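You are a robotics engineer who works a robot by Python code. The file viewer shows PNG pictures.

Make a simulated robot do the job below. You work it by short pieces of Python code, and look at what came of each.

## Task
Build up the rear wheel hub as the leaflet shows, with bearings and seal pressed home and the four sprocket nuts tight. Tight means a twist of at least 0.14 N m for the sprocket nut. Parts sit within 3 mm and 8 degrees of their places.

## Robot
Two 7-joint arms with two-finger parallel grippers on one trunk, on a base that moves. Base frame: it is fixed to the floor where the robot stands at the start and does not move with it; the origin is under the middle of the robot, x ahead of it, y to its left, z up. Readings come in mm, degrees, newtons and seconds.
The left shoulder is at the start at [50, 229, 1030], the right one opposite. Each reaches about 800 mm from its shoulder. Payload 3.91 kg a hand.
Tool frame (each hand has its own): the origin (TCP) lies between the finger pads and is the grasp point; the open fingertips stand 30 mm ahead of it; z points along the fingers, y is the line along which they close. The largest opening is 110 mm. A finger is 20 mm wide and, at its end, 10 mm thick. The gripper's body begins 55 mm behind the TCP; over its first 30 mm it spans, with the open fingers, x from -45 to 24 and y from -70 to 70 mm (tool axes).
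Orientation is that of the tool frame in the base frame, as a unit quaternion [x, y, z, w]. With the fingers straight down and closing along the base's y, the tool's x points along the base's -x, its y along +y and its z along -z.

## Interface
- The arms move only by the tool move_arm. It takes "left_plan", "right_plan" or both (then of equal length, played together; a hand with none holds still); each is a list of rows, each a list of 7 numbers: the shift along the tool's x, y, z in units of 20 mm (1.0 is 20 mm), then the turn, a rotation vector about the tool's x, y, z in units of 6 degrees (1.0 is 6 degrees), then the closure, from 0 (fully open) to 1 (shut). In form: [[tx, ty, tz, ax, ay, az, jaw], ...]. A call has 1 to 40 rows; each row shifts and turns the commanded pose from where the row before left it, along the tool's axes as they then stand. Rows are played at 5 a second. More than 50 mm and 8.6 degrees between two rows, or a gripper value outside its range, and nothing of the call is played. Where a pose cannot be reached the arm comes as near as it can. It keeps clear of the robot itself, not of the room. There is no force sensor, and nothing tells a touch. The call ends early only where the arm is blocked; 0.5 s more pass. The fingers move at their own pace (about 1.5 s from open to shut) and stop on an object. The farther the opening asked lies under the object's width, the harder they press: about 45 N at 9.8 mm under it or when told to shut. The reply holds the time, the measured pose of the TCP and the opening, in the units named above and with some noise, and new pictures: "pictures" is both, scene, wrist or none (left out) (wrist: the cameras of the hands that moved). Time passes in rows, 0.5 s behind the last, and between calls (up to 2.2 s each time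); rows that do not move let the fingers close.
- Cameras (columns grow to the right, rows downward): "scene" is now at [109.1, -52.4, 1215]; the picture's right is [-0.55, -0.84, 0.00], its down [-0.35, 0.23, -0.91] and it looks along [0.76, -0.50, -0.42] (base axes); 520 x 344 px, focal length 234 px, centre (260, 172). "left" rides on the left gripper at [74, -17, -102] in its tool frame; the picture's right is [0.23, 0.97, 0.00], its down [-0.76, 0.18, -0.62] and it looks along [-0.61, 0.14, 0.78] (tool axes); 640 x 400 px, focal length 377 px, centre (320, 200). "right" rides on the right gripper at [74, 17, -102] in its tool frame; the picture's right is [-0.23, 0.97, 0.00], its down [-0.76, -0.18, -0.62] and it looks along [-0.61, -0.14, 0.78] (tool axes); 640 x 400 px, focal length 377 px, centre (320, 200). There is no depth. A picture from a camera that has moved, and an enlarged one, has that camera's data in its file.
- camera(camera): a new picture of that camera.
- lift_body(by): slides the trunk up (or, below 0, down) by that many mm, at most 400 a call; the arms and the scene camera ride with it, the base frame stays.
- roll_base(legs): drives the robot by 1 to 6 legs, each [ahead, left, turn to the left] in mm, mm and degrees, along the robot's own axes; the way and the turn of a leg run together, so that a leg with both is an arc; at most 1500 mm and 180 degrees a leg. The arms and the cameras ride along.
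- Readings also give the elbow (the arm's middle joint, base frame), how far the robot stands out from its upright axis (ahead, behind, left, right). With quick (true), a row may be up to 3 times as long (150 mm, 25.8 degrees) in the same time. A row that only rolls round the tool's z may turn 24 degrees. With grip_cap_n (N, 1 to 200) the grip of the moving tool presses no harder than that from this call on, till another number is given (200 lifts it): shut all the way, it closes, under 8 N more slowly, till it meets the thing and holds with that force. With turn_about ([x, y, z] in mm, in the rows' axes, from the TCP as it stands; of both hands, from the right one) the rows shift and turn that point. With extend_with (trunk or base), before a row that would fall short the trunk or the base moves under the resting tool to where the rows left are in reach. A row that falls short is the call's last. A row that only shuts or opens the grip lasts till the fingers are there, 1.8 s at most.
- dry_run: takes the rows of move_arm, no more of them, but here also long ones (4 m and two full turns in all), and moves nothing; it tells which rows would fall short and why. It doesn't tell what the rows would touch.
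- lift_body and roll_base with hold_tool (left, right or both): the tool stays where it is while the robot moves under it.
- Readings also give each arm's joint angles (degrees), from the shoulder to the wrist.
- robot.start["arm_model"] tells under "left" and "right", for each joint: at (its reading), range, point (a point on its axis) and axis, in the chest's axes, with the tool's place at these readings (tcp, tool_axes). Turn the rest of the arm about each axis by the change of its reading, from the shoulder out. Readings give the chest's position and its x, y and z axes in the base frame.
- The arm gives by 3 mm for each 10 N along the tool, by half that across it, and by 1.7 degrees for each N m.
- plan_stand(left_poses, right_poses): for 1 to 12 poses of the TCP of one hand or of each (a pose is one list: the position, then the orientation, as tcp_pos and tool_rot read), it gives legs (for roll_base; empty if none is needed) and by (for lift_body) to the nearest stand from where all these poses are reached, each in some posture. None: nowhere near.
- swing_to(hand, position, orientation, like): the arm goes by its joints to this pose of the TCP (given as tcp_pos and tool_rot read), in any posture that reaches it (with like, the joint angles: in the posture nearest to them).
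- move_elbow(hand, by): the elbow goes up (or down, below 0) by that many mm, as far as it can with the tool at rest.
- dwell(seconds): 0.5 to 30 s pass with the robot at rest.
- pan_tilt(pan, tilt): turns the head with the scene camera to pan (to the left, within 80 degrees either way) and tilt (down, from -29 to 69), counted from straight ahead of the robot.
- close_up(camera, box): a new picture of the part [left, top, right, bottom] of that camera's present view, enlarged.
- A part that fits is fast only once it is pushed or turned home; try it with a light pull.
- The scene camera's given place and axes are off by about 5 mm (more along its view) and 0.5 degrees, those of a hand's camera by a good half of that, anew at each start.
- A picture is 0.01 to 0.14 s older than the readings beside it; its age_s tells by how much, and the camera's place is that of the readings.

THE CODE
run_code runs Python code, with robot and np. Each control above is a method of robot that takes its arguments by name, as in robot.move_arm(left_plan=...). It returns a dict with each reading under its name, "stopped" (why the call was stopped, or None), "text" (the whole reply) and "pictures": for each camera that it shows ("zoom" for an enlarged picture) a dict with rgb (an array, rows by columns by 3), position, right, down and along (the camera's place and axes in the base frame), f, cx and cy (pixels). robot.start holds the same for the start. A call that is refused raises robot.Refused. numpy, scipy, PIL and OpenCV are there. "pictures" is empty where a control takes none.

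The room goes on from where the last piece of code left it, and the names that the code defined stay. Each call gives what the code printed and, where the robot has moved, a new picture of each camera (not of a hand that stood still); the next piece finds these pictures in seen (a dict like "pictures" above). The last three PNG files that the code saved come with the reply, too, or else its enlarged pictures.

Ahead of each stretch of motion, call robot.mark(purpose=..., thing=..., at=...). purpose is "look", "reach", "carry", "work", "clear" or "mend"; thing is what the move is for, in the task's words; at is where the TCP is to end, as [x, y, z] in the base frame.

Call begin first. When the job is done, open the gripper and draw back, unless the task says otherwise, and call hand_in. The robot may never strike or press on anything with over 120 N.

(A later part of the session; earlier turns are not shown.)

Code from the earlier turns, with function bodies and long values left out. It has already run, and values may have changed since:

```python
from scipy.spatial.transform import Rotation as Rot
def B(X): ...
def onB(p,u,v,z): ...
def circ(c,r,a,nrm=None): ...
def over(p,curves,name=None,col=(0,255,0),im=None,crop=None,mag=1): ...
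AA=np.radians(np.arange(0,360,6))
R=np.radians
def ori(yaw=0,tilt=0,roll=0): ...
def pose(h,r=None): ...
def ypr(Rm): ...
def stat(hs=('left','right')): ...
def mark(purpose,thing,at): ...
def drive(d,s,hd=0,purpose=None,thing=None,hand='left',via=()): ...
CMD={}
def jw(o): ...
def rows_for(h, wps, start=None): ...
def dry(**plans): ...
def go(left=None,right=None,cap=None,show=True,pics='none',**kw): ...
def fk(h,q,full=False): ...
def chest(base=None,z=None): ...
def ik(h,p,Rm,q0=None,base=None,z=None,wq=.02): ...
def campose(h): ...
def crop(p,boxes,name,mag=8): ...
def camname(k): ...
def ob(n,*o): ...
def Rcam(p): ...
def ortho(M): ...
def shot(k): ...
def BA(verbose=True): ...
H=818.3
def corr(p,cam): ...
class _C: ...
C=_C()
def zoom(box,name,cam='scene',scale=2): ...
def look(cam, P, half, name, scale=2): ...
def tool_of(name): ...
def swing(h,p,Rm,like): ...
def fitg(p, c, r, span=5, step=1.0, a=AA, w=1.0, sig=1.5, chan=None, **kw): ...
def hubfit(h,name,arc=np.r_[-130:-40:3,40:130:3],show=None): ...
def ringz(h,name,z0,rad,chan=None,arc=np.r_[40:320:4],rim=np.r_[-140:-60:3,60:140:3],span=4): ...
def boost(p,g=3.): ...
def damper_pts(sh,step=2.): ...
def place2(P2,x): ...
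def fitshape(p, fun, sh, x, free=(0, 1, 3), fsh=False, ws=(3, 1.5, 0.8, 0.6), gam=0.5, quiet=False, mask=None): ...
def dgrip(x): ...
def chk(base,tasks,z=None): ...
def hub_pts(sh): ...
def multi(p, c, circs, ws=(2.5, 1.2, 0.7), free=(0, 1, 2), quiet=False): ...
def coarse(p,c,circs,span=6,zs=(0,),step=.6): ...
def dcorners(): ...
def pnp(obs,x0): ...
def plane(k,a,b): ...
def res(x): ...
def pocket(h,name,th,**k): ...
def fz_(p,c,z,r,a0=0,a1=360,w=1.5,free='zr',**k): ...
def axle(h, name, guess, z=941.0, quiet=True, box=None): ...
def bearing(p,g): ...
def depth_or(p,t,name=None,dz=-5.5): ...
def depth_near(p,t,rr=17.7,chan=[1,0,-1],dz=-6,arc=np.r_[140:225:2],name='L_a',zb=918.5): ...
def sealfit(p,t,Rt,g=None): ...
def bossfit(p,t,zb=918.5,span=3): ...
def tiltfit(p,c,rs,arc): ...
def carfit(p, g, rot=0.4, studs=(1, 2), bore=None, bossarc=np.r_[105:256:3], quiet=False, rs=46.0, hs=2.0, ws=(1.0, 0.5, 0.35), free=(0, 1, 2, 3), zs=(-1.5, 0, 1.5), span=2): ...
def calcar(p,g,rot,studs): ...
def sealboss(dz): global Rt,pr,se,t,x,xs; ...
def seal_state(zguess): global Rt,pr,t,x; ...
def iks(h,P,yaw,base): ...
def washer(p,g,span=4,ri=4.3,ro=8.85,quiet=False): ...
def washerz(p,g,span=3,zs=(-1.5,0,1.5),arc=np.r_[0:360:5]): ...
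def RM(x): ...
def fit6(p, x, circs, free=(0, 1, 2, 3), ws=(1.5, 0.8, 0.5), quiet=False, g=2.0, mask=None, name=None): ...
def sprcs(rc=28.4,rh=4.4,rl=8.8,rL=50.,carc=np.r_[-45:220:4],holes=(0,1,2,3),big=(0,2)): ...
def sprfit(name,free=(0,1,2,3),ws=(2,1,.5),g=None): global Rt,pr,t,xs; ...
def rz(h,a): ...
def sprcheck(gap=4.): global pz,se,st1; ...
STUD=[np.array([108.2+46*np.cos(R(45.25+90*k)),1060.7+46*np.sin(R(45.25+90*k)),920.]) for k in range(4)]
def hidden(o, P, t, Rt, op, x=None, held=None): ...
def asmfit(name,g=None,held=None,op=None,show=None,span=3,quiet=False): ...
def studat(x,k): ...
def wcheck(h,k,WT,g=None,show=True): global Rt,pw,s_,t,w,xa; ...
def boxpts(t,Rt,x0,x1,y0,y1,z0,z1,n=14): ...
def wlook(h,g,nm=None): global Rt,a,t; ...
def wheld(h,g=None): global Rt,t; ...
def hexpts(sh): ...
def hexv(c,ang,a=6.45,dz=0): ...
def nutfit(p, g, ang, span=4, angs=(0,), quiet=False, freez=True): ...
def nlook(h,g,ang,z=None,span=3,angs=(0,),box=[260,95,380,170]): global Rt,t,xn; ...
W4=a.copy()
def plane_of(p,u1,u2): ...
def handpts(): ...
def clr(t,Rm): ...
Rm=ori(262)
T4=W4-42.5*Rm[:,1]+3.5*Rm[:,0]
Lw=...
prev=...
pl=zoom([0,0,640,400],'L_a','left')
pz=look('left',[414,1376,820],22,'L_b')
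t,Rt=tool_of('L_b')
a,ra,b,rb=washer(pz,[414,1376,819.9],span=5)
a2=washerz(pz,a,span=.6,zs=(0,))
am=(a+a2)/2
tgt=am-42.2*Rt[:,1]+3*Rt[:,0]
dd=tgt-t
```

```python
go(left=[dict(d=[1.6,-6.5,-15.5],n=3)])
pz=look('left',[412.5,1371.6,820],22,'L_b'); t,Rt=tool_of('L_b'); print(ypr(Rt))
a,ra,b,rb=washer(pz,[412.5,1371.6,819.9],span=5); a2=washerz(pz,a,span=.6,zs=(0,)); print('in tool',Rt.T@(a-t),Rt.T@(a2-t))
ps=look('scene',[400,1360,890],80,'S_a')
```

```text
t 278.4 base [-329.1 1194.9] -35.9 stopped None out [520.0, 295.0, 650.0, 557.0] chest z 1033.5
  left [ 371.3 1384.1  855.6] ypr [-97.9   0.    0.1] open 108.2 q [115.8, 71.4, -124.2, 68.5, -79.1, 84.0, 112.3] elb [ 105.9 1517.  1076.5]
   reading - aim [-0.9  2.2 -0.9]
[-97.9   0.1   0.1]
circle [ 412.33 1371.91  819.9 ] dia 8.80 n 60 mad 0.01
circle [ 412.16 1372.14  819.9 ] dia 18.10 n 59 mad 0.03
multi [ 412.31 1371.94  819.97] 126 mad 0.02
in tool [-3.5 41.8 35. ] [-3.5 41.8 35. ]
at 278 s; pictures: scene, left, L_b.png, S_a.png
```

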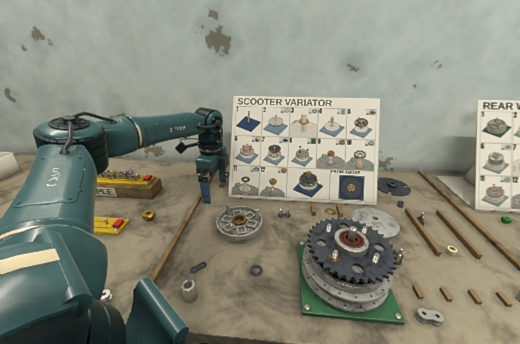

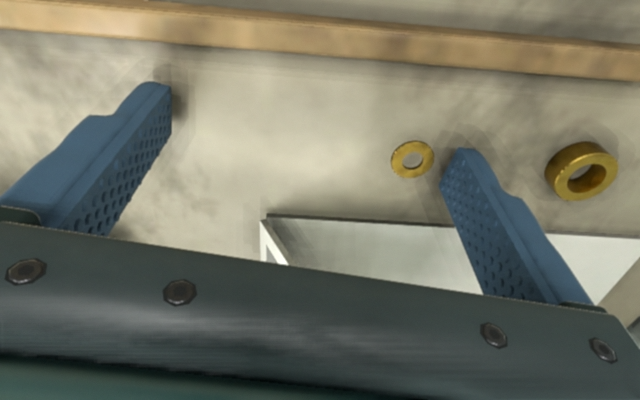

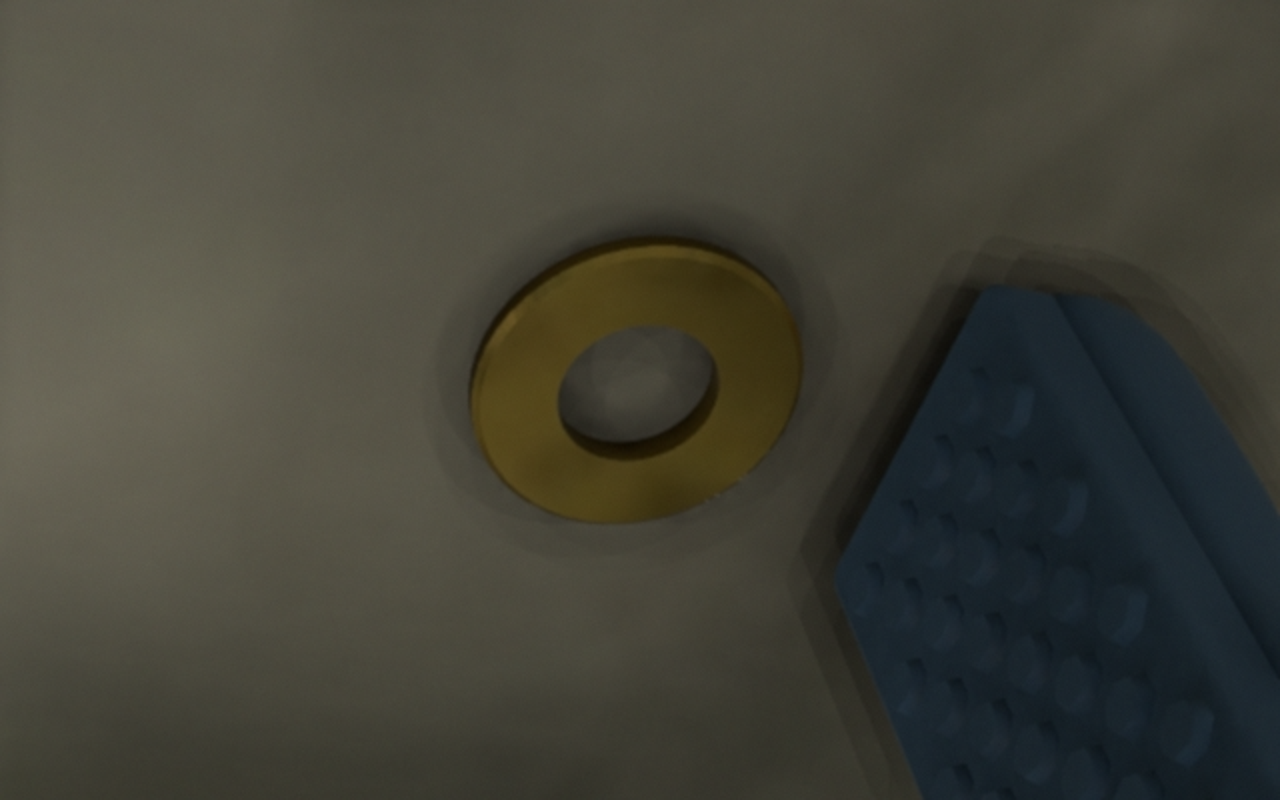

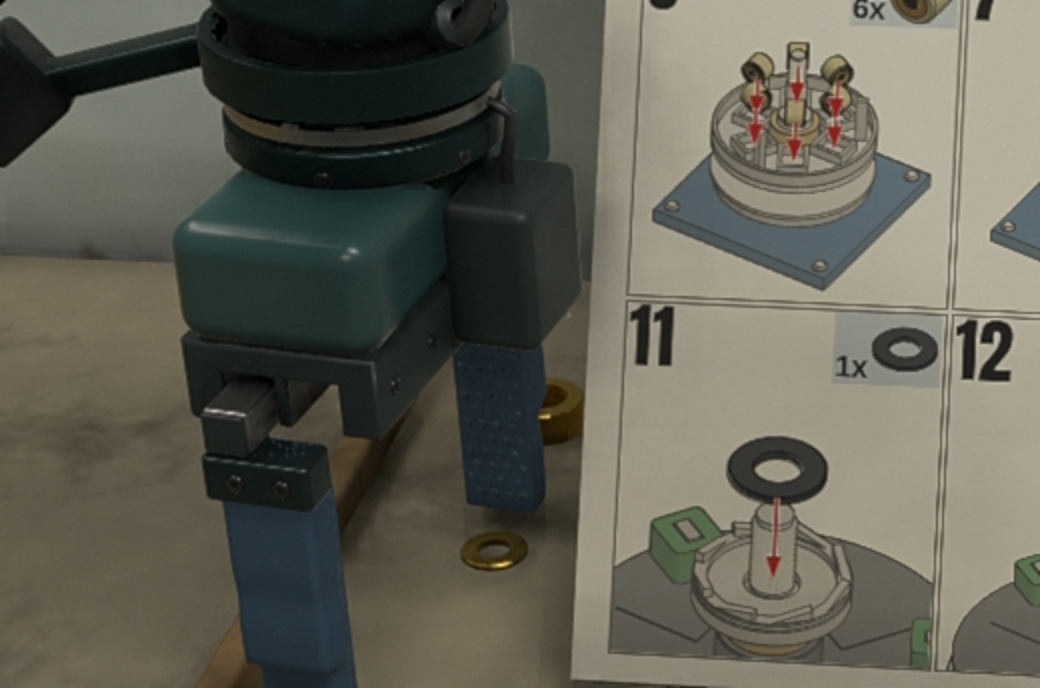

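```python
go(left=[dict(d=[0,0,-6.3],n=2),dict(n=1),dict(o=25,n=8,ramp=True)],cap=18)
pl=zoom([255,100,385,181],'L_a','left'); t,Rt=tool_of('L_a'); print(t,ypr(Rt))
c=washerz(pl,t+Rt@[-3.5,3,29.5],span=4); print('in tool',Rt.T@(c-t))
```

```text
t 283.2 base [-329.1 1194.9] -35.9 stopped None out [514.0, 295.0, 650.0, 558.0] chest z 1033.5
  left [ 371.1 1383.8  850. ] ypr [-97.9  -0.    0. ] open 24.8 q [115.0, 71.4, -124.3, 68.5, -78.9, 83.3, 112.3] elb [ 101.3 1516.5 1071.5]
   reading - aim [-1.   1.9 -0.2]
[ 371.6 1382.2  849.1] [-97.9  -0.1   0.1]
multi [ 376.47 1377.57  819.9 ] 144 mad 0.01
in tool [-3.9  5.4 29.2]
at 283 s; pictures: scene, left, L_a.png
```

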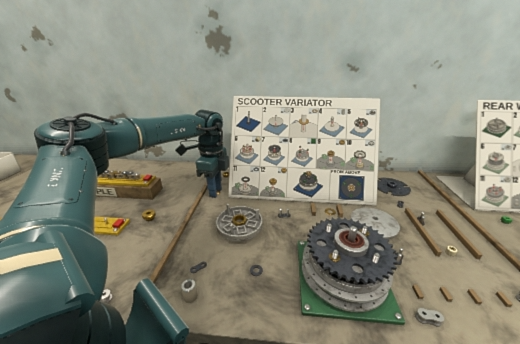

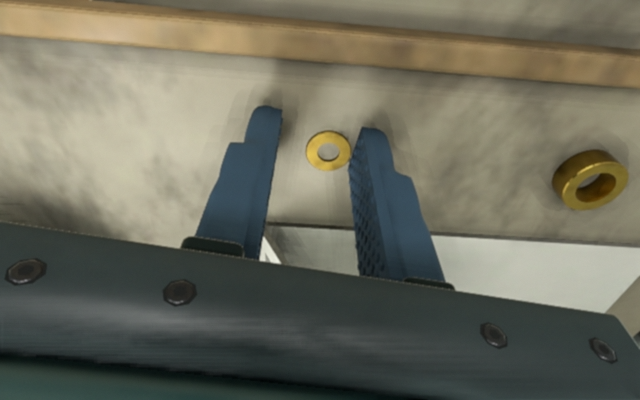

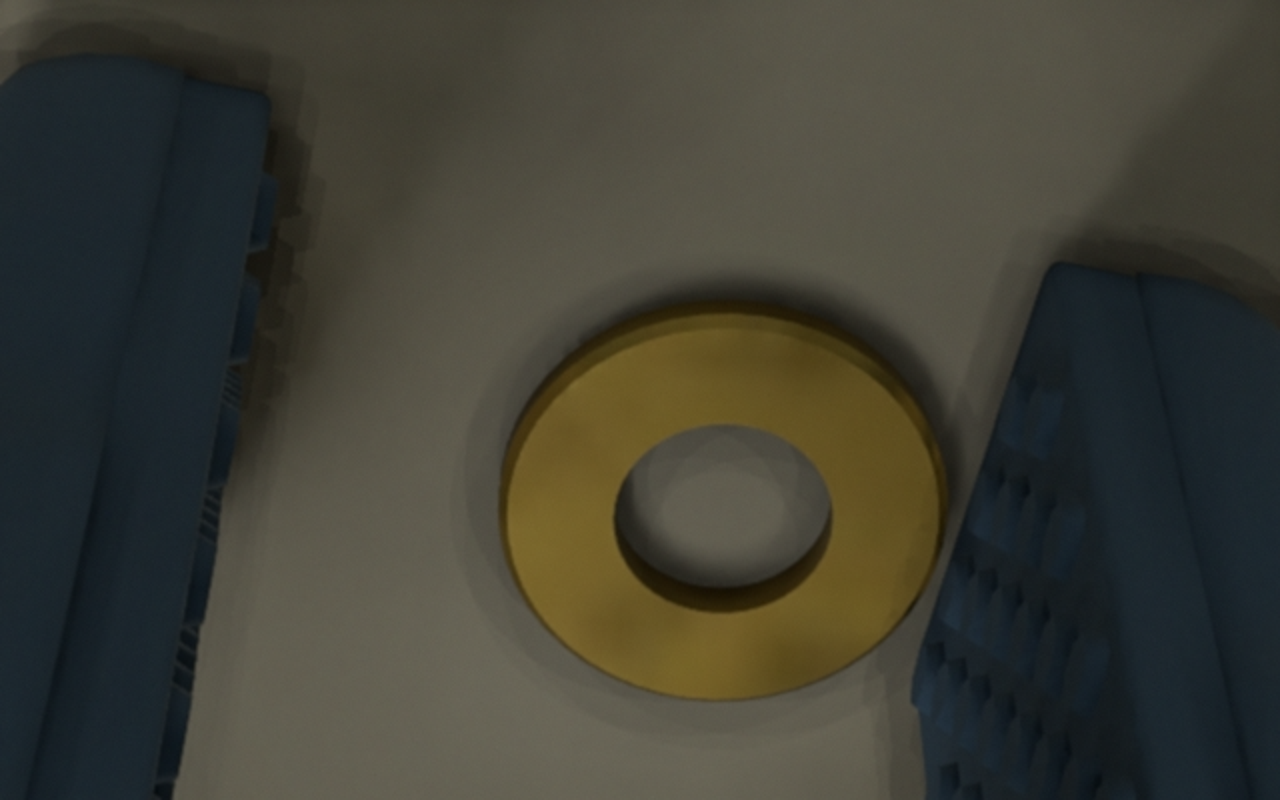

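```python
go(left=[dict(o=0,n=4)],cap=18)
def wheld(h,g=(0,0,29.5)):
    global t,Rt
    nm=h[0].upper()+'_a'; p=zoom([255,105,385,186],nm,h); t,Rt=tool_of(nm)
    cs=[(4.41,0,np.r_[0:360:5],None),(8.68,0,np.r_[0:360:5],None)]
    c=coarse(p,t+Rt@np.array(g),cs,span=3,step=.3); c1=multi(p,c,cs,ws=(.4,.25),quiet=True); c=multi(p,c,cs,ws=(.4,.25),free=(0,1),quiet=True)
    print('free depth',Rt.T@(c1-t),'fixed',Rt.T@(c-t)); tiltfit(p,c,(4.41,8.68),np.r_[0:360:4])
    over(p,[circ(c,4.41,AA[::2]),circ(c,8.68,AA[::2])],nm); return Rt.T@(c-t)
WL_T=wheld('left',(-3.9,0,29.5))
```

```text
t 284.8 base [-329.1 1194.9] -35.9 stopped None out [514.0, 295.0, 650.0, 558.0] chest z 1033.5
  left [ 371.1 1383.8  850.1] ypr [-97.9  -0.    0. ] open 16.9 q [115.0, 71.4, -124.3, 68.5, -78.9, 83.3, 112.3] elb [ 101.3 1516.5 1071.5]
   reading - aim [-1.   1.9 -0.1]
free depth [-4.2  0.  29.8] fixed [-4.  -0.  29.5]
tilt fit [ 371.1 1378.   819.4] normal deg [-0.3  0.2] mad 0.010
at 285 s; pictures: scene, left, L_a.png
```

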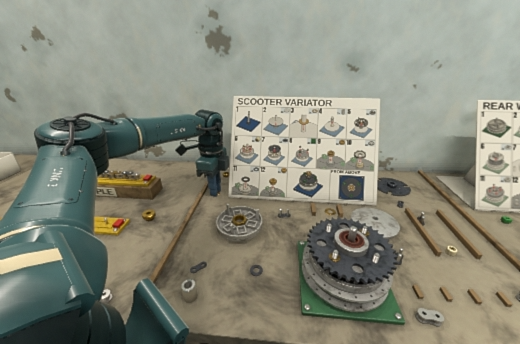

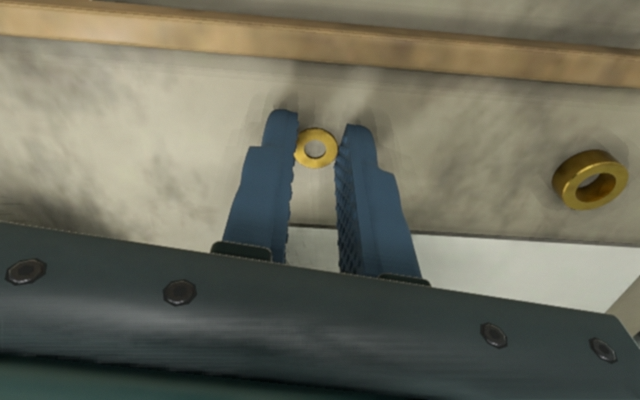

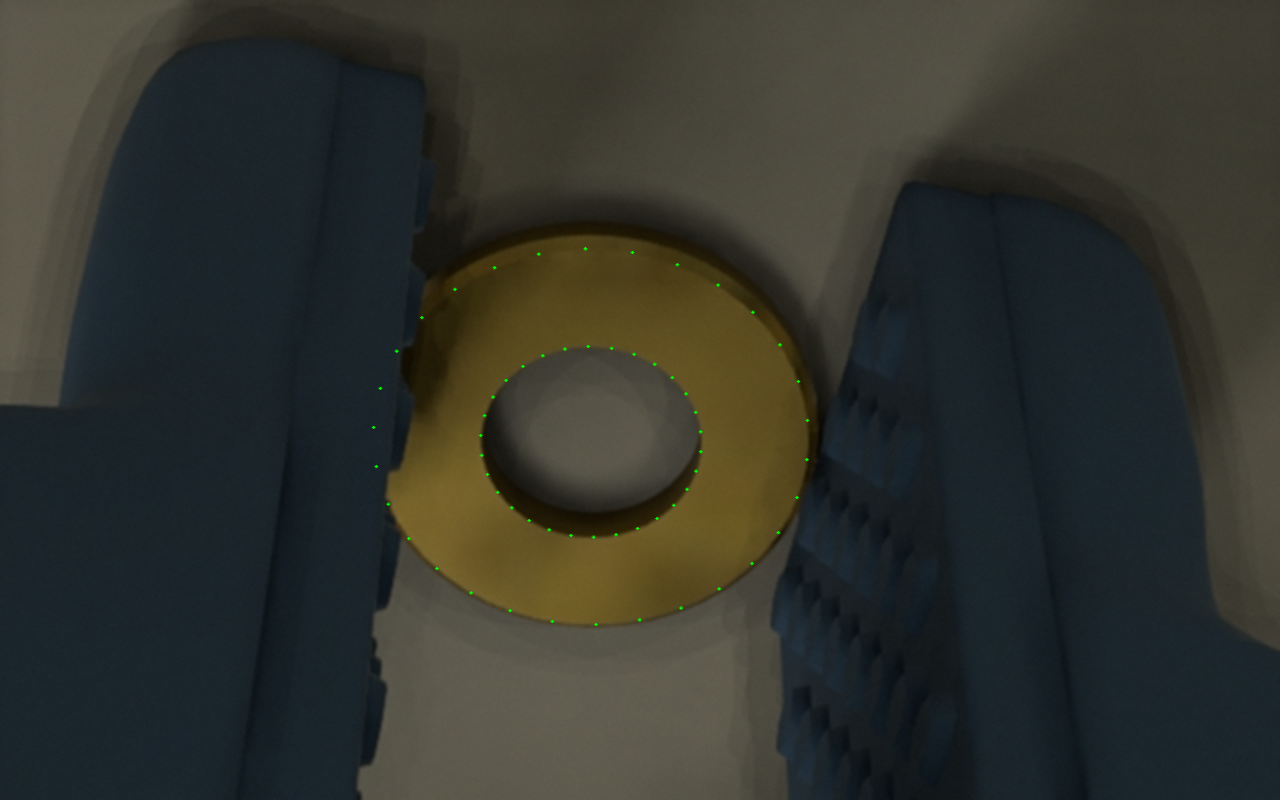

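```python
import inspect
stat()
```

```text
t 284.8 base [-329.1 1194.9] -35.9 stopped None out [514.0, 295.0, 650.0, 558.0] chest z 1033.5
  left [ 371.1 1383.8  850.1] ypr [-97.9  -0.    0. ] open 16.9 q [115.0, 71.4, -124.3, 68.5, -78.9, 83.3, 112.3] elb [ 101.3 1516.5 1071.5]
  right [-183.7  730.6 1015.1] ypr [-81.1  -0.2  -0. ] open 12.3 q [138.7, 59.5, -117.2, 109.5, -62.9, 97.6, -88.9] elb [-475.6  699.2 1155.1]
at 285 s; pictures: none, as the robot has not moved
```

```python
NR_T=np.array([0.3,-0.1,26.3])
tgt=np.r_[STUD[0][:2]+4*np.array([np.cos(R(45)),np.sin(R(45))]),957]
wp1=[dict(p=[369.5,1386,875],v=25),dict(p=[364,1391,930],v=35)]
wp2=[dict(p=[300,1390,995],R=ori(258)),dict(p=[200,1280,1012],R=ori(243)),dict(p=[tgt[0]+8,tgt[1]+25,1000],R=ori(225)),dict(p=tgt,v=25)]
dry(left=wp1+wp2)
mark('carry','washer',tgt)
go(left=wp1)
print(wheld('left',g=WL_T))
```

```text
18 rows: every row is in reach
t 286.1 base [-329.1 1194.9] -35.9 stopped None out [501.0, 295.0, 650.0, 557.0] chest z 1033.5
  left [ 360.4 1391.6  928.6] ypr [-97.9  -0.    0. ] open 16.9 q [124.0, 72.8, -119.8, 69.5, -82.1, 96.0, 112.8] elb [  93.1 1526.1 1083.7]
   reading - aim [-3.6  0.6 -1.4]
free depth [-4.  -0.  29.4] fixed [-4.1  0.  29.5]
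tilt fit [ 360.4 1387.3  898.6] normal deg [-0.8  0.7] mad 0.017
[-4.1  0.  29.5]
at 286 s; pictures: scene, left, L_a.png
```

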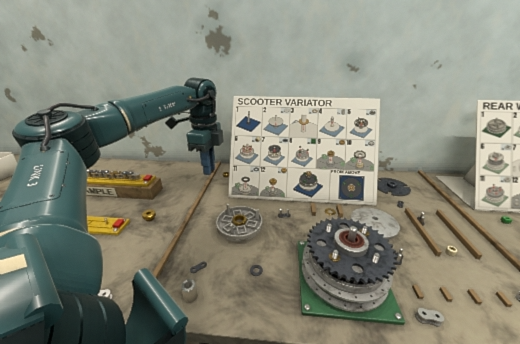

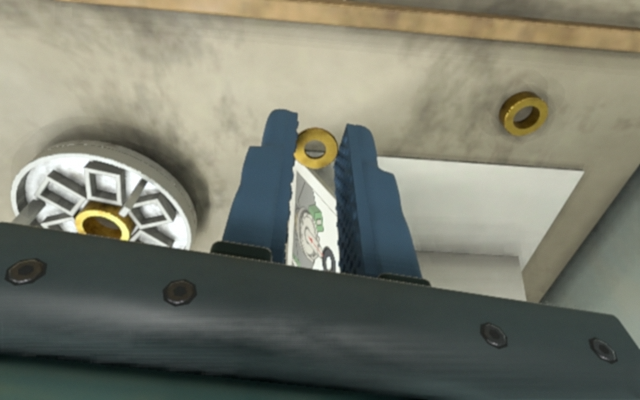

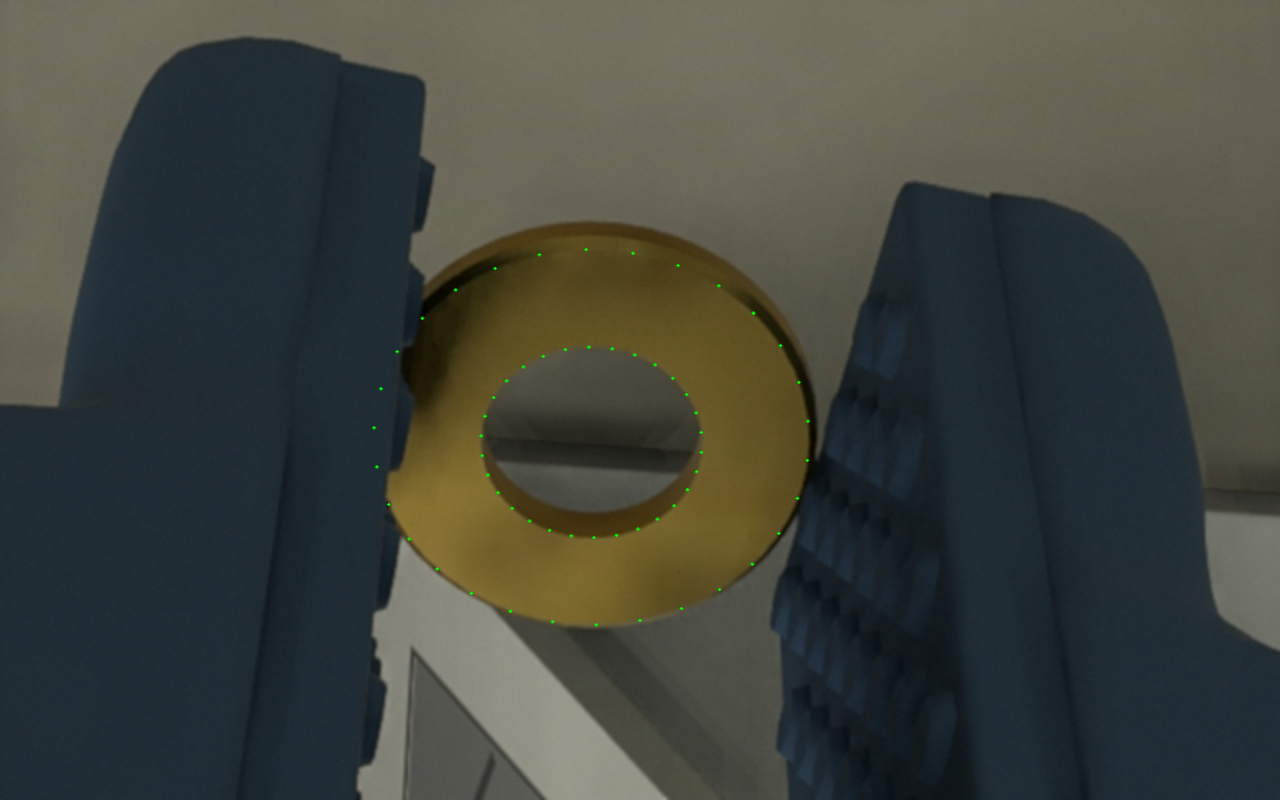

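```python
go(left=wp2)
print(wcheck('left',0,WL_T,g=[106,1060,920.5,.3]))
```

```text
t 289.3 base [-329.1 1194.9] -35.9 stopped None out [497.0, 295.0, 504.0, 558.0] chest z 1033.8
  left [ 142.1 1095.9  954.5] ypr [-134.9   -0.3   -0.2] open 16.9 q [122.2, 44.8, -110.9, 104.6, -67.8, 87.6, 136.2] elb [ 127.3 1397.9 1153.1]
   reading - aim [-1.3 -0.3 -2.5]
fit [ 106.61 1059.41  920.57    0.21    0.      0.  ] 51 mad 0.046 bias [0.0, 0.02]
stud - washer [ 0.9 -0.6 -3.5] washer in tool [-4.1 -0.  29.5] [-134.9   -0.2   -0.1]
[ 0.9 -0.6 -3.5]
at 289 s; pictures: scene, left, L_a.png
```

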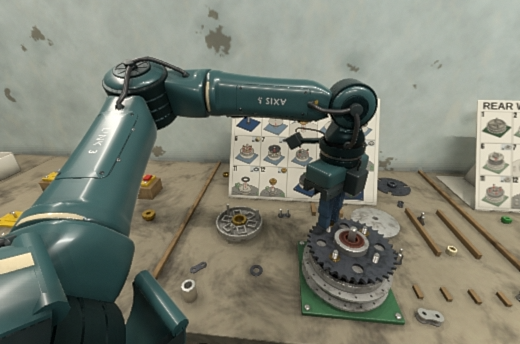

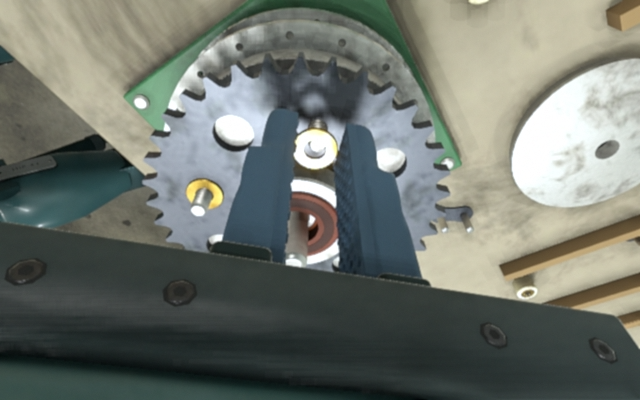

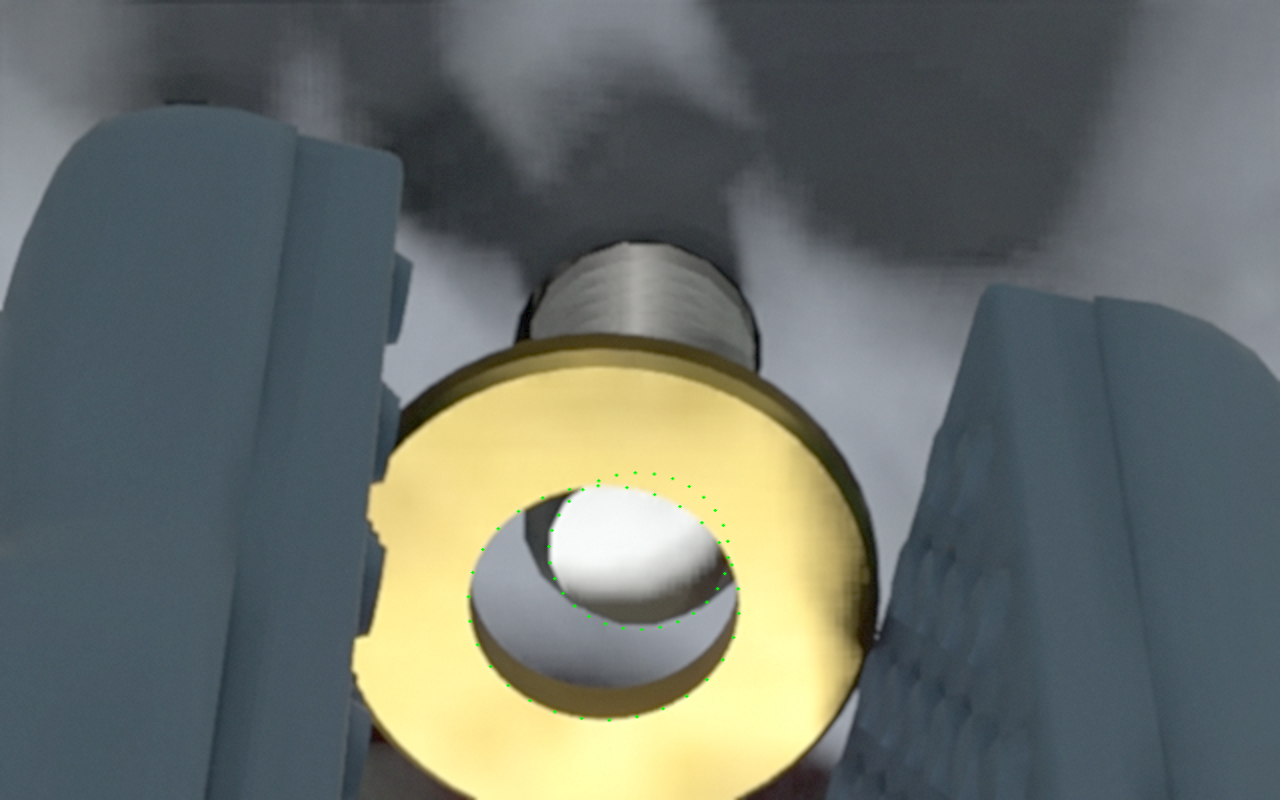

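```python
print(CMD['left'][0], pose('left')[0], t)
go(left=[dict(p=[143.7,1095.45,955],n=1)])
print(wcheck('left',0,WL_T,g=[106.6,1059.4,920.5,.3]))
```

```text
[ 143.4 1096.2  957. ] [ 142.1 1095.9  954.5] [ 140.9 1095.4  953.3]
t 289.8 base [-329.1 1194.9] -35.9 stopped None out [497.0, 295.0, 504.0, 558.0] chest z 1033.7
  left [ 142.2 1095.4  954.2] ypr [-134.9   -0.2   -0.2] open 16.9 q [122.0, 44.9, -110.9, 104.7, -68.0, 87.4, 136.2] elb [ 127.3 1397.9 1153.1]
   reading - aim [-1.5 -0.  -0.8]
fit [ 107.08 1058.52  920.19    0.22    0.      0.  ] 54 mad 0.045 bias [-0.0, 0.04]
stud - washer [ 1.1  0.  -2.5] washer in tool [-4.1 -0.  29.5] [-134.9   -0.3   -0.1]
[ 1.1  0.  -2.5]
at 290 s; pictures: scene, L_a.png
```

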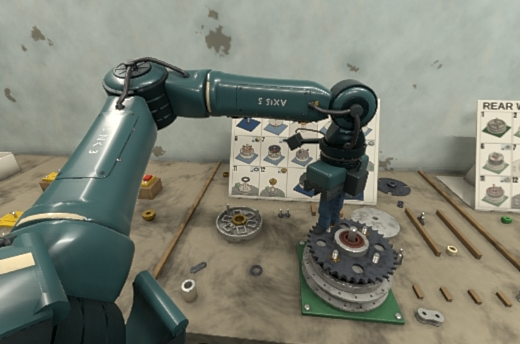

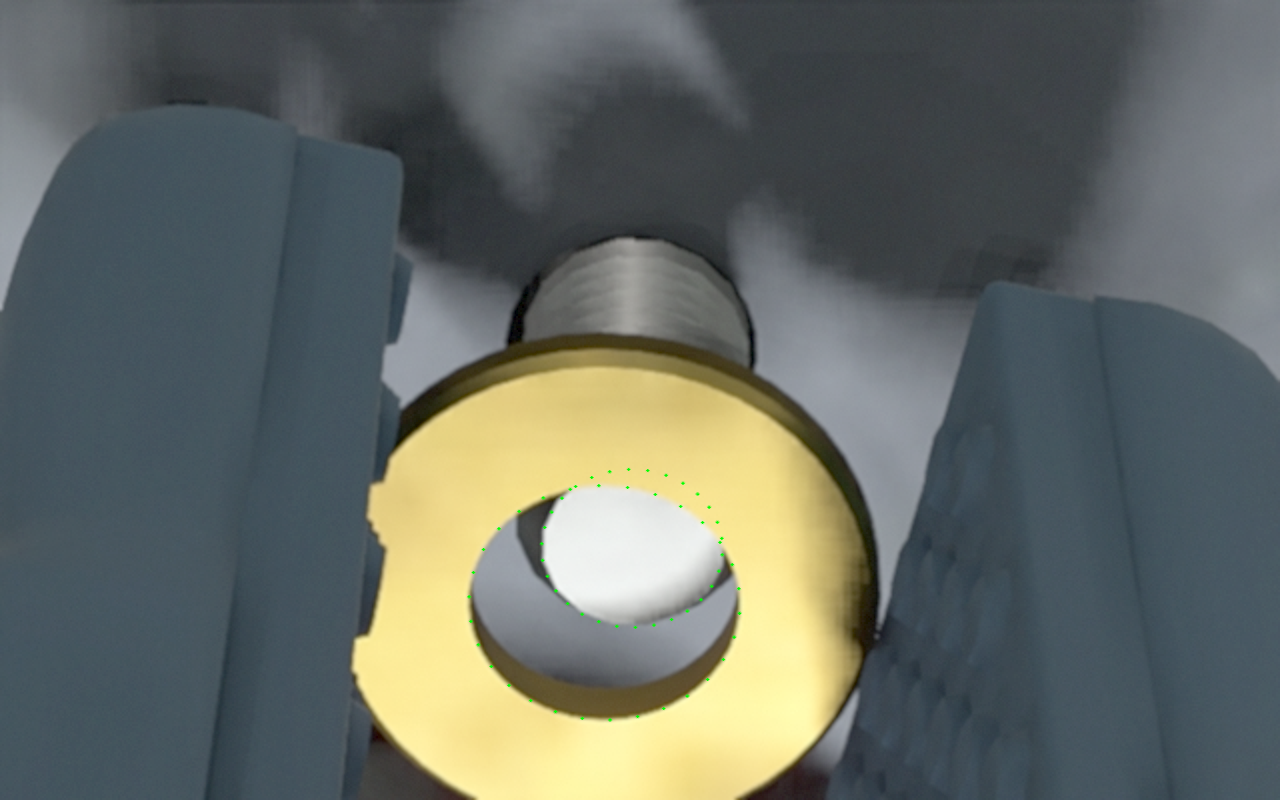

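```python
go(left=[dict(d=[.9,0,0],n=1),dict(d=[0,0,-5],n=2)])
print(wcheck('left',0,WL_T,g=[107,1058.6,920.3,.3]))
```

```text
t 290.8 base [-329.1 1194.9] -35.9 stopped None out [498.0, 295.0, 505.0, 558.0] chest z 1033.7
  left [ 143.8 1094.9  949.9] ypr [-134.9   -0.1   -0.1] open 16.9 q [121.6, 45.1, -111.1, 104.9, -68.4, 86.9, 136.1] elb [ 129.4 1399.  1148.1]
   reading - aim [-0.8 -0.6 -0.1]
fit [ 105.95 1057.95  921.13    0.13    0.      0.  ] 69 mad 0.054 bias [0.05, 0.02]
stud - washer [0.3 0.1 1.8] washer in tool [-4.2  0.1 29.5] [-134.9   -0.1   -0.1]
[0.3 0.1 1.8]
at 291 s; pictures: scene, left, L_a.png
```

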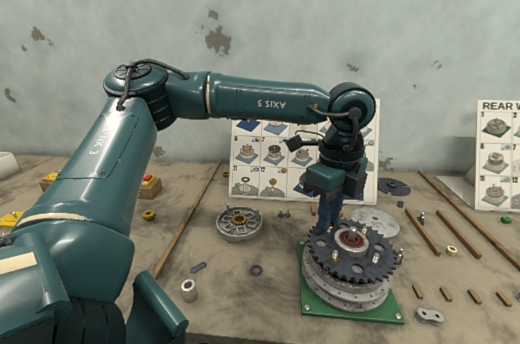

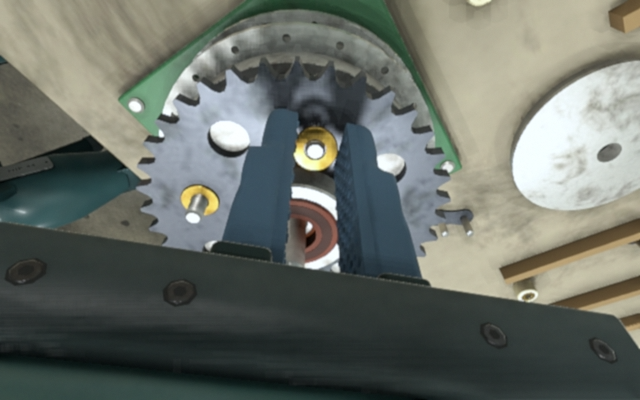

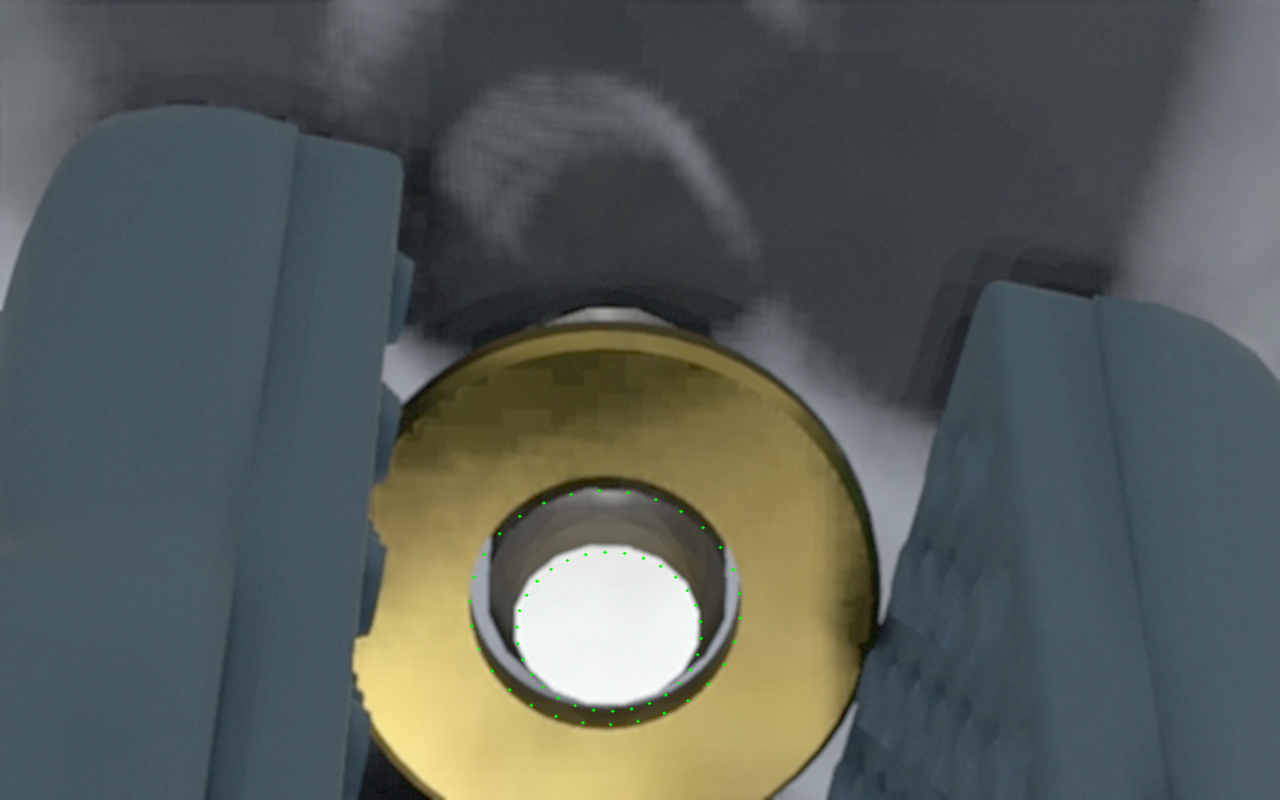

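```python
go(left=[dict(d=[.2,.1,-7],n=3)])
mark('clear','washer',CMD['left'][0]+[0,0,60])
go(left=[dict(o=26,n=1),dict(n=1),dict(d=[0,0,20],n=1),dict(d=[0,0,42],n=1,o=30)])
look('left',[140.6,1093.4,908],60,'L_a')
```

```text
t 291.9 base [-329.1 1195. ] -35.9 stopped None out [498.0, 295.0, 505.0, 558.0] chest z 1033.7
  left [ 142.8 1095.4  944.1] ypr [-134.9   -0.    -0.1] open 16.9 q [120.9, 45.2, -111.3, 105.0, -68.9, 86.2, 136.1] elb [ 130.9 1396.7 1145.6]
   reading - aim [-2.  -0.1  1.1]
t 293.4 base [-329.1 1194.9] -35.9 stopped None out [498.0, 295.0, 498.0, 557.0] chest z 1033.7
  left [ 143.  1094.3 1005.5] ypr [-134.9   -0.    -0.1] open 30.3 q [125.7, 43.6, -107.3, 100.1, -63.6, 93.8, 134.6] elb [ 121.6 1393.3 1167.6]
   reading - aim [-1.8 -1.3  0.5]
at 293 s; pictures: scene, left, L_a.png
```

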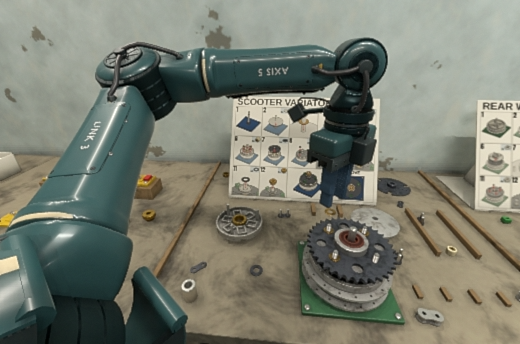

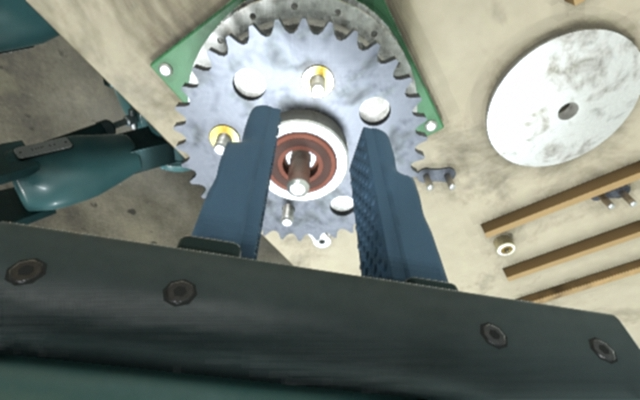

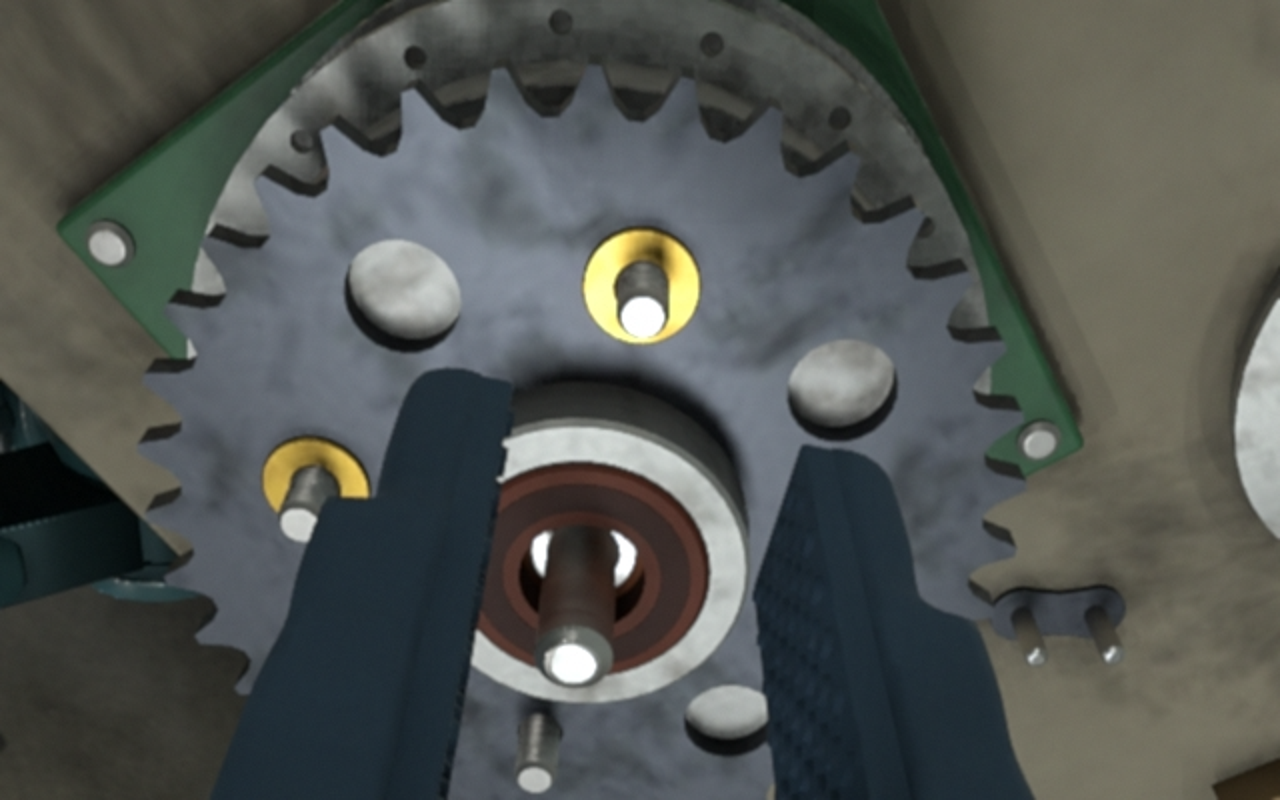

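```python
print(iks('left',[258.8,190.8,850],241,(-337,150,-20)))
drive(-340,150,-20,'reach','washer','left')
```

```text
(array([ 103.3,   38.7, -109.6,   79. ,  -77.5,   81.1,  118.6]), np.float64(0.0035412204197193694), np.float64(496.08783316172753))
t 301.9 base [-355.3  136.4] -20.3 stopped None out [498.0, 295.0, 497.0, 558.0] chest z 1033.0
  left [ 123.8  168.1 1006.1] ypr [-119.     0.1   -0.1] open 30.3 q [125.7, 43.6, -107.3, 100.1, -63.7, 93.8, 134.6] elb [  20.7  450.3 1168.5]
  right [ -89.4 -271.1 1014.4] ypr [-65.3  -0.    0. ] open 12.3 q [138.6, 59.6, -117.3, 109.5, -63.0, 97.5, -88.9] elb [-363.8 -384.  1156.4]
at 302 s; pictures: scene, right, left
```

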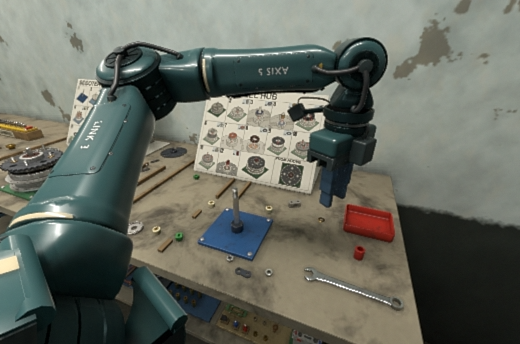

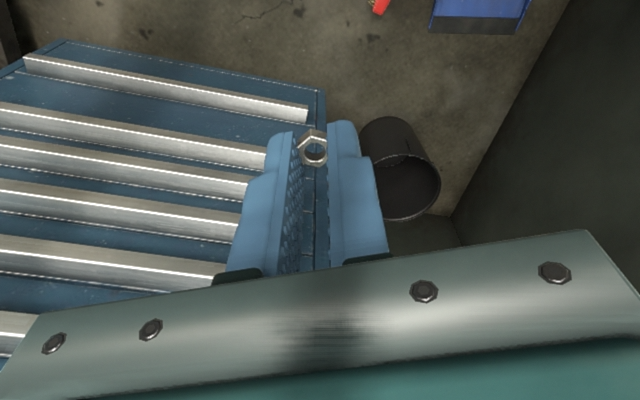

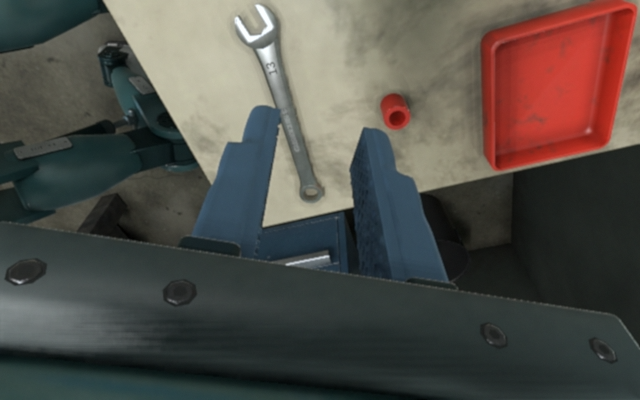

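```python
zoom([195,85,320,200],'S_a','scene')
zoom([245,150,315,197],'S_b','scene')
look('scene',[258.8,190.8,H],70,'S_c')
```

```text
at 302 s; pictures: S_a.png, S_b.png, S_c.png
```

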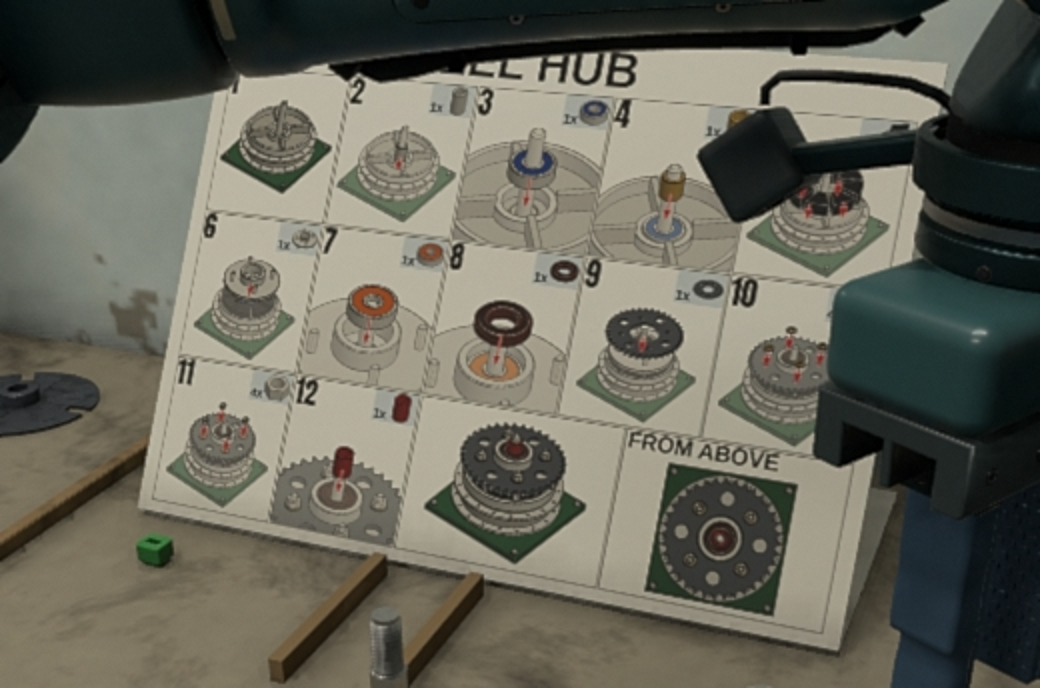

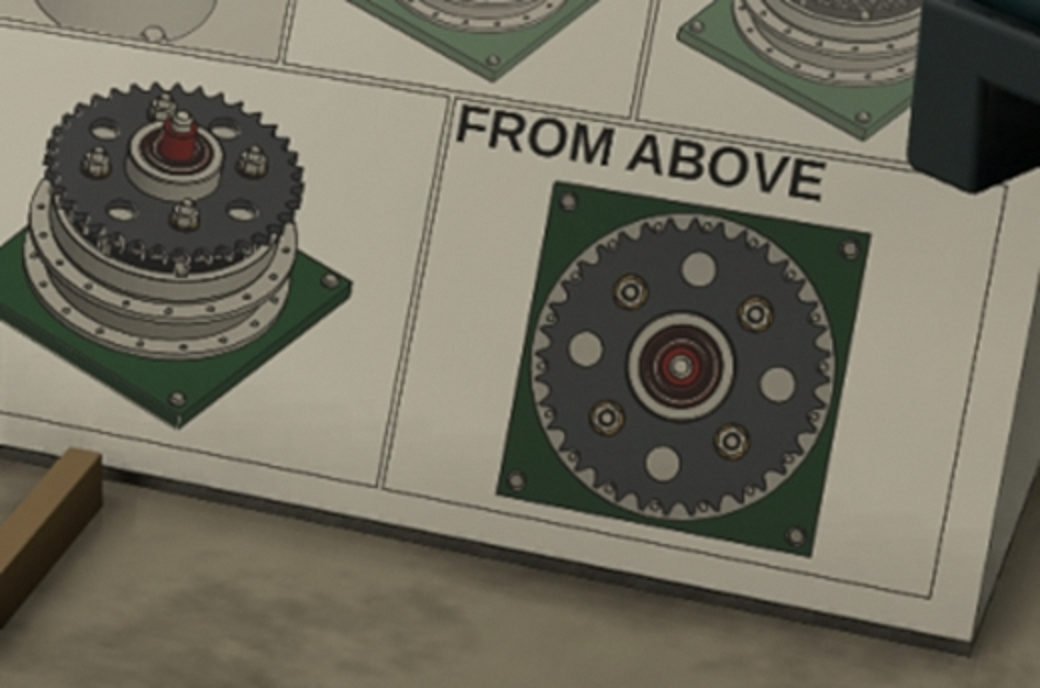

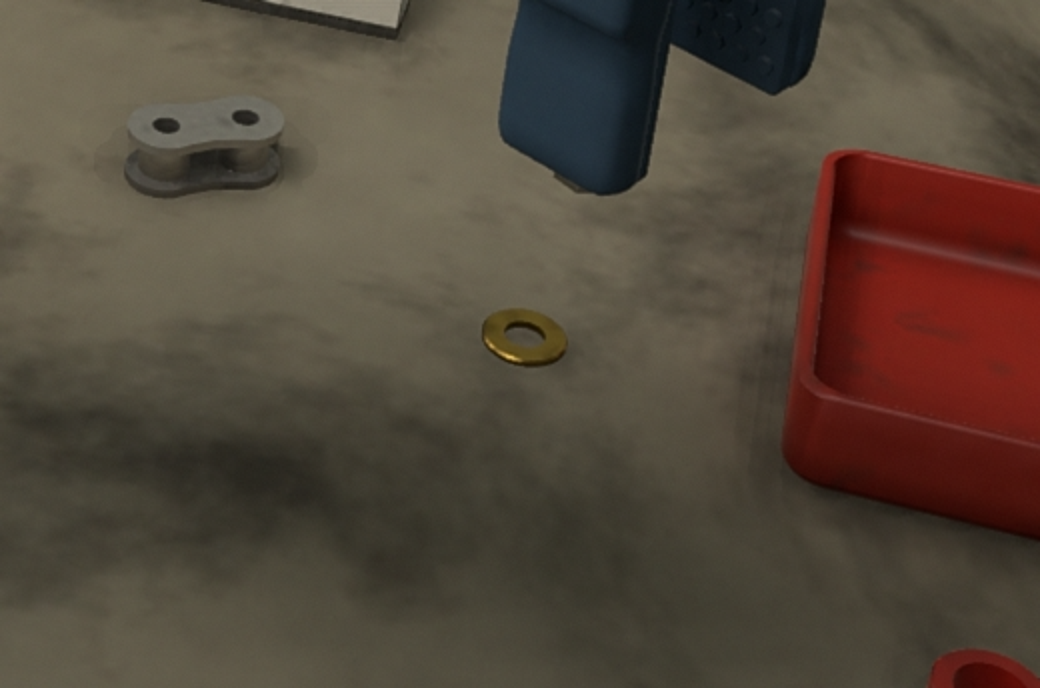

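```python
p=C['S_c']; a=onB(p,[525/2,333/2],H+1.6) if False else None
try:
    a,ra,b,rb=washer(C['S_c'],[258.8,190.8,H+1.6],span=5); print(a,ra,b,rb)
except Exception as e: print(e)
g=np.array([258.8,190.8]) if a is None or np.linalg.norm(a[:2]-[258.8,190.8])>6 else (a[:2]+[258.8,190.8])/2
wp=[dict(p=[g[0]-25,g[1]-3,925],R=ori(235)),dict(p=[g[0],g[1],885],v=35),dict(p=[g[0],g[1],866],v=20)]
dry(left=wp)
mark('reach','washer',[g[0],g[1],849])
go(left=wp)
wlook('left',g)
```

```text
circle [260.32 190.24 819.9 ] dia 8.69 n 58 mad 0.05
circle [260.22 190.3  819.9 ] dia 17.59 n 50 mad 0.10
[260.3 190.2 819.9] 4.343813590467526 [260.2 190.3 819.9] 8.794440295268515
7 rows: every row is in reach
t 303.7 base [-355.4  136.6] -20.3 stopped None out [619.0, 295.0, 479.0, 558.0] chest z 1034.1
  left [259.6 191.7 867.5] ypr [-125.     0.     0.1] open 30.3 q [105.3, 38.9, -111.6, 74.3, -75.3, 82.0, 107.1] elb [  63.2  416.2 1094.6]
   reading - aim [0.1 1.2 1.5]
[258.5 189.5 866.2] [-125.1    0.1    0. ]
circle [256.38 187.78 819.9 ] dia 8.81 n 60 mad 0.01
circle [256.45 187.99 819.9 ] dia 18.13 n 57 mad 0.02
multi [256.39 187.82 820.01] 131 mad 0.02
washer - tool [ -2.1  -1.7 -46.2] in tool [-2.5 -0.8 46.2]
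at 304 s; pictures: scene, left, L_a.png
```

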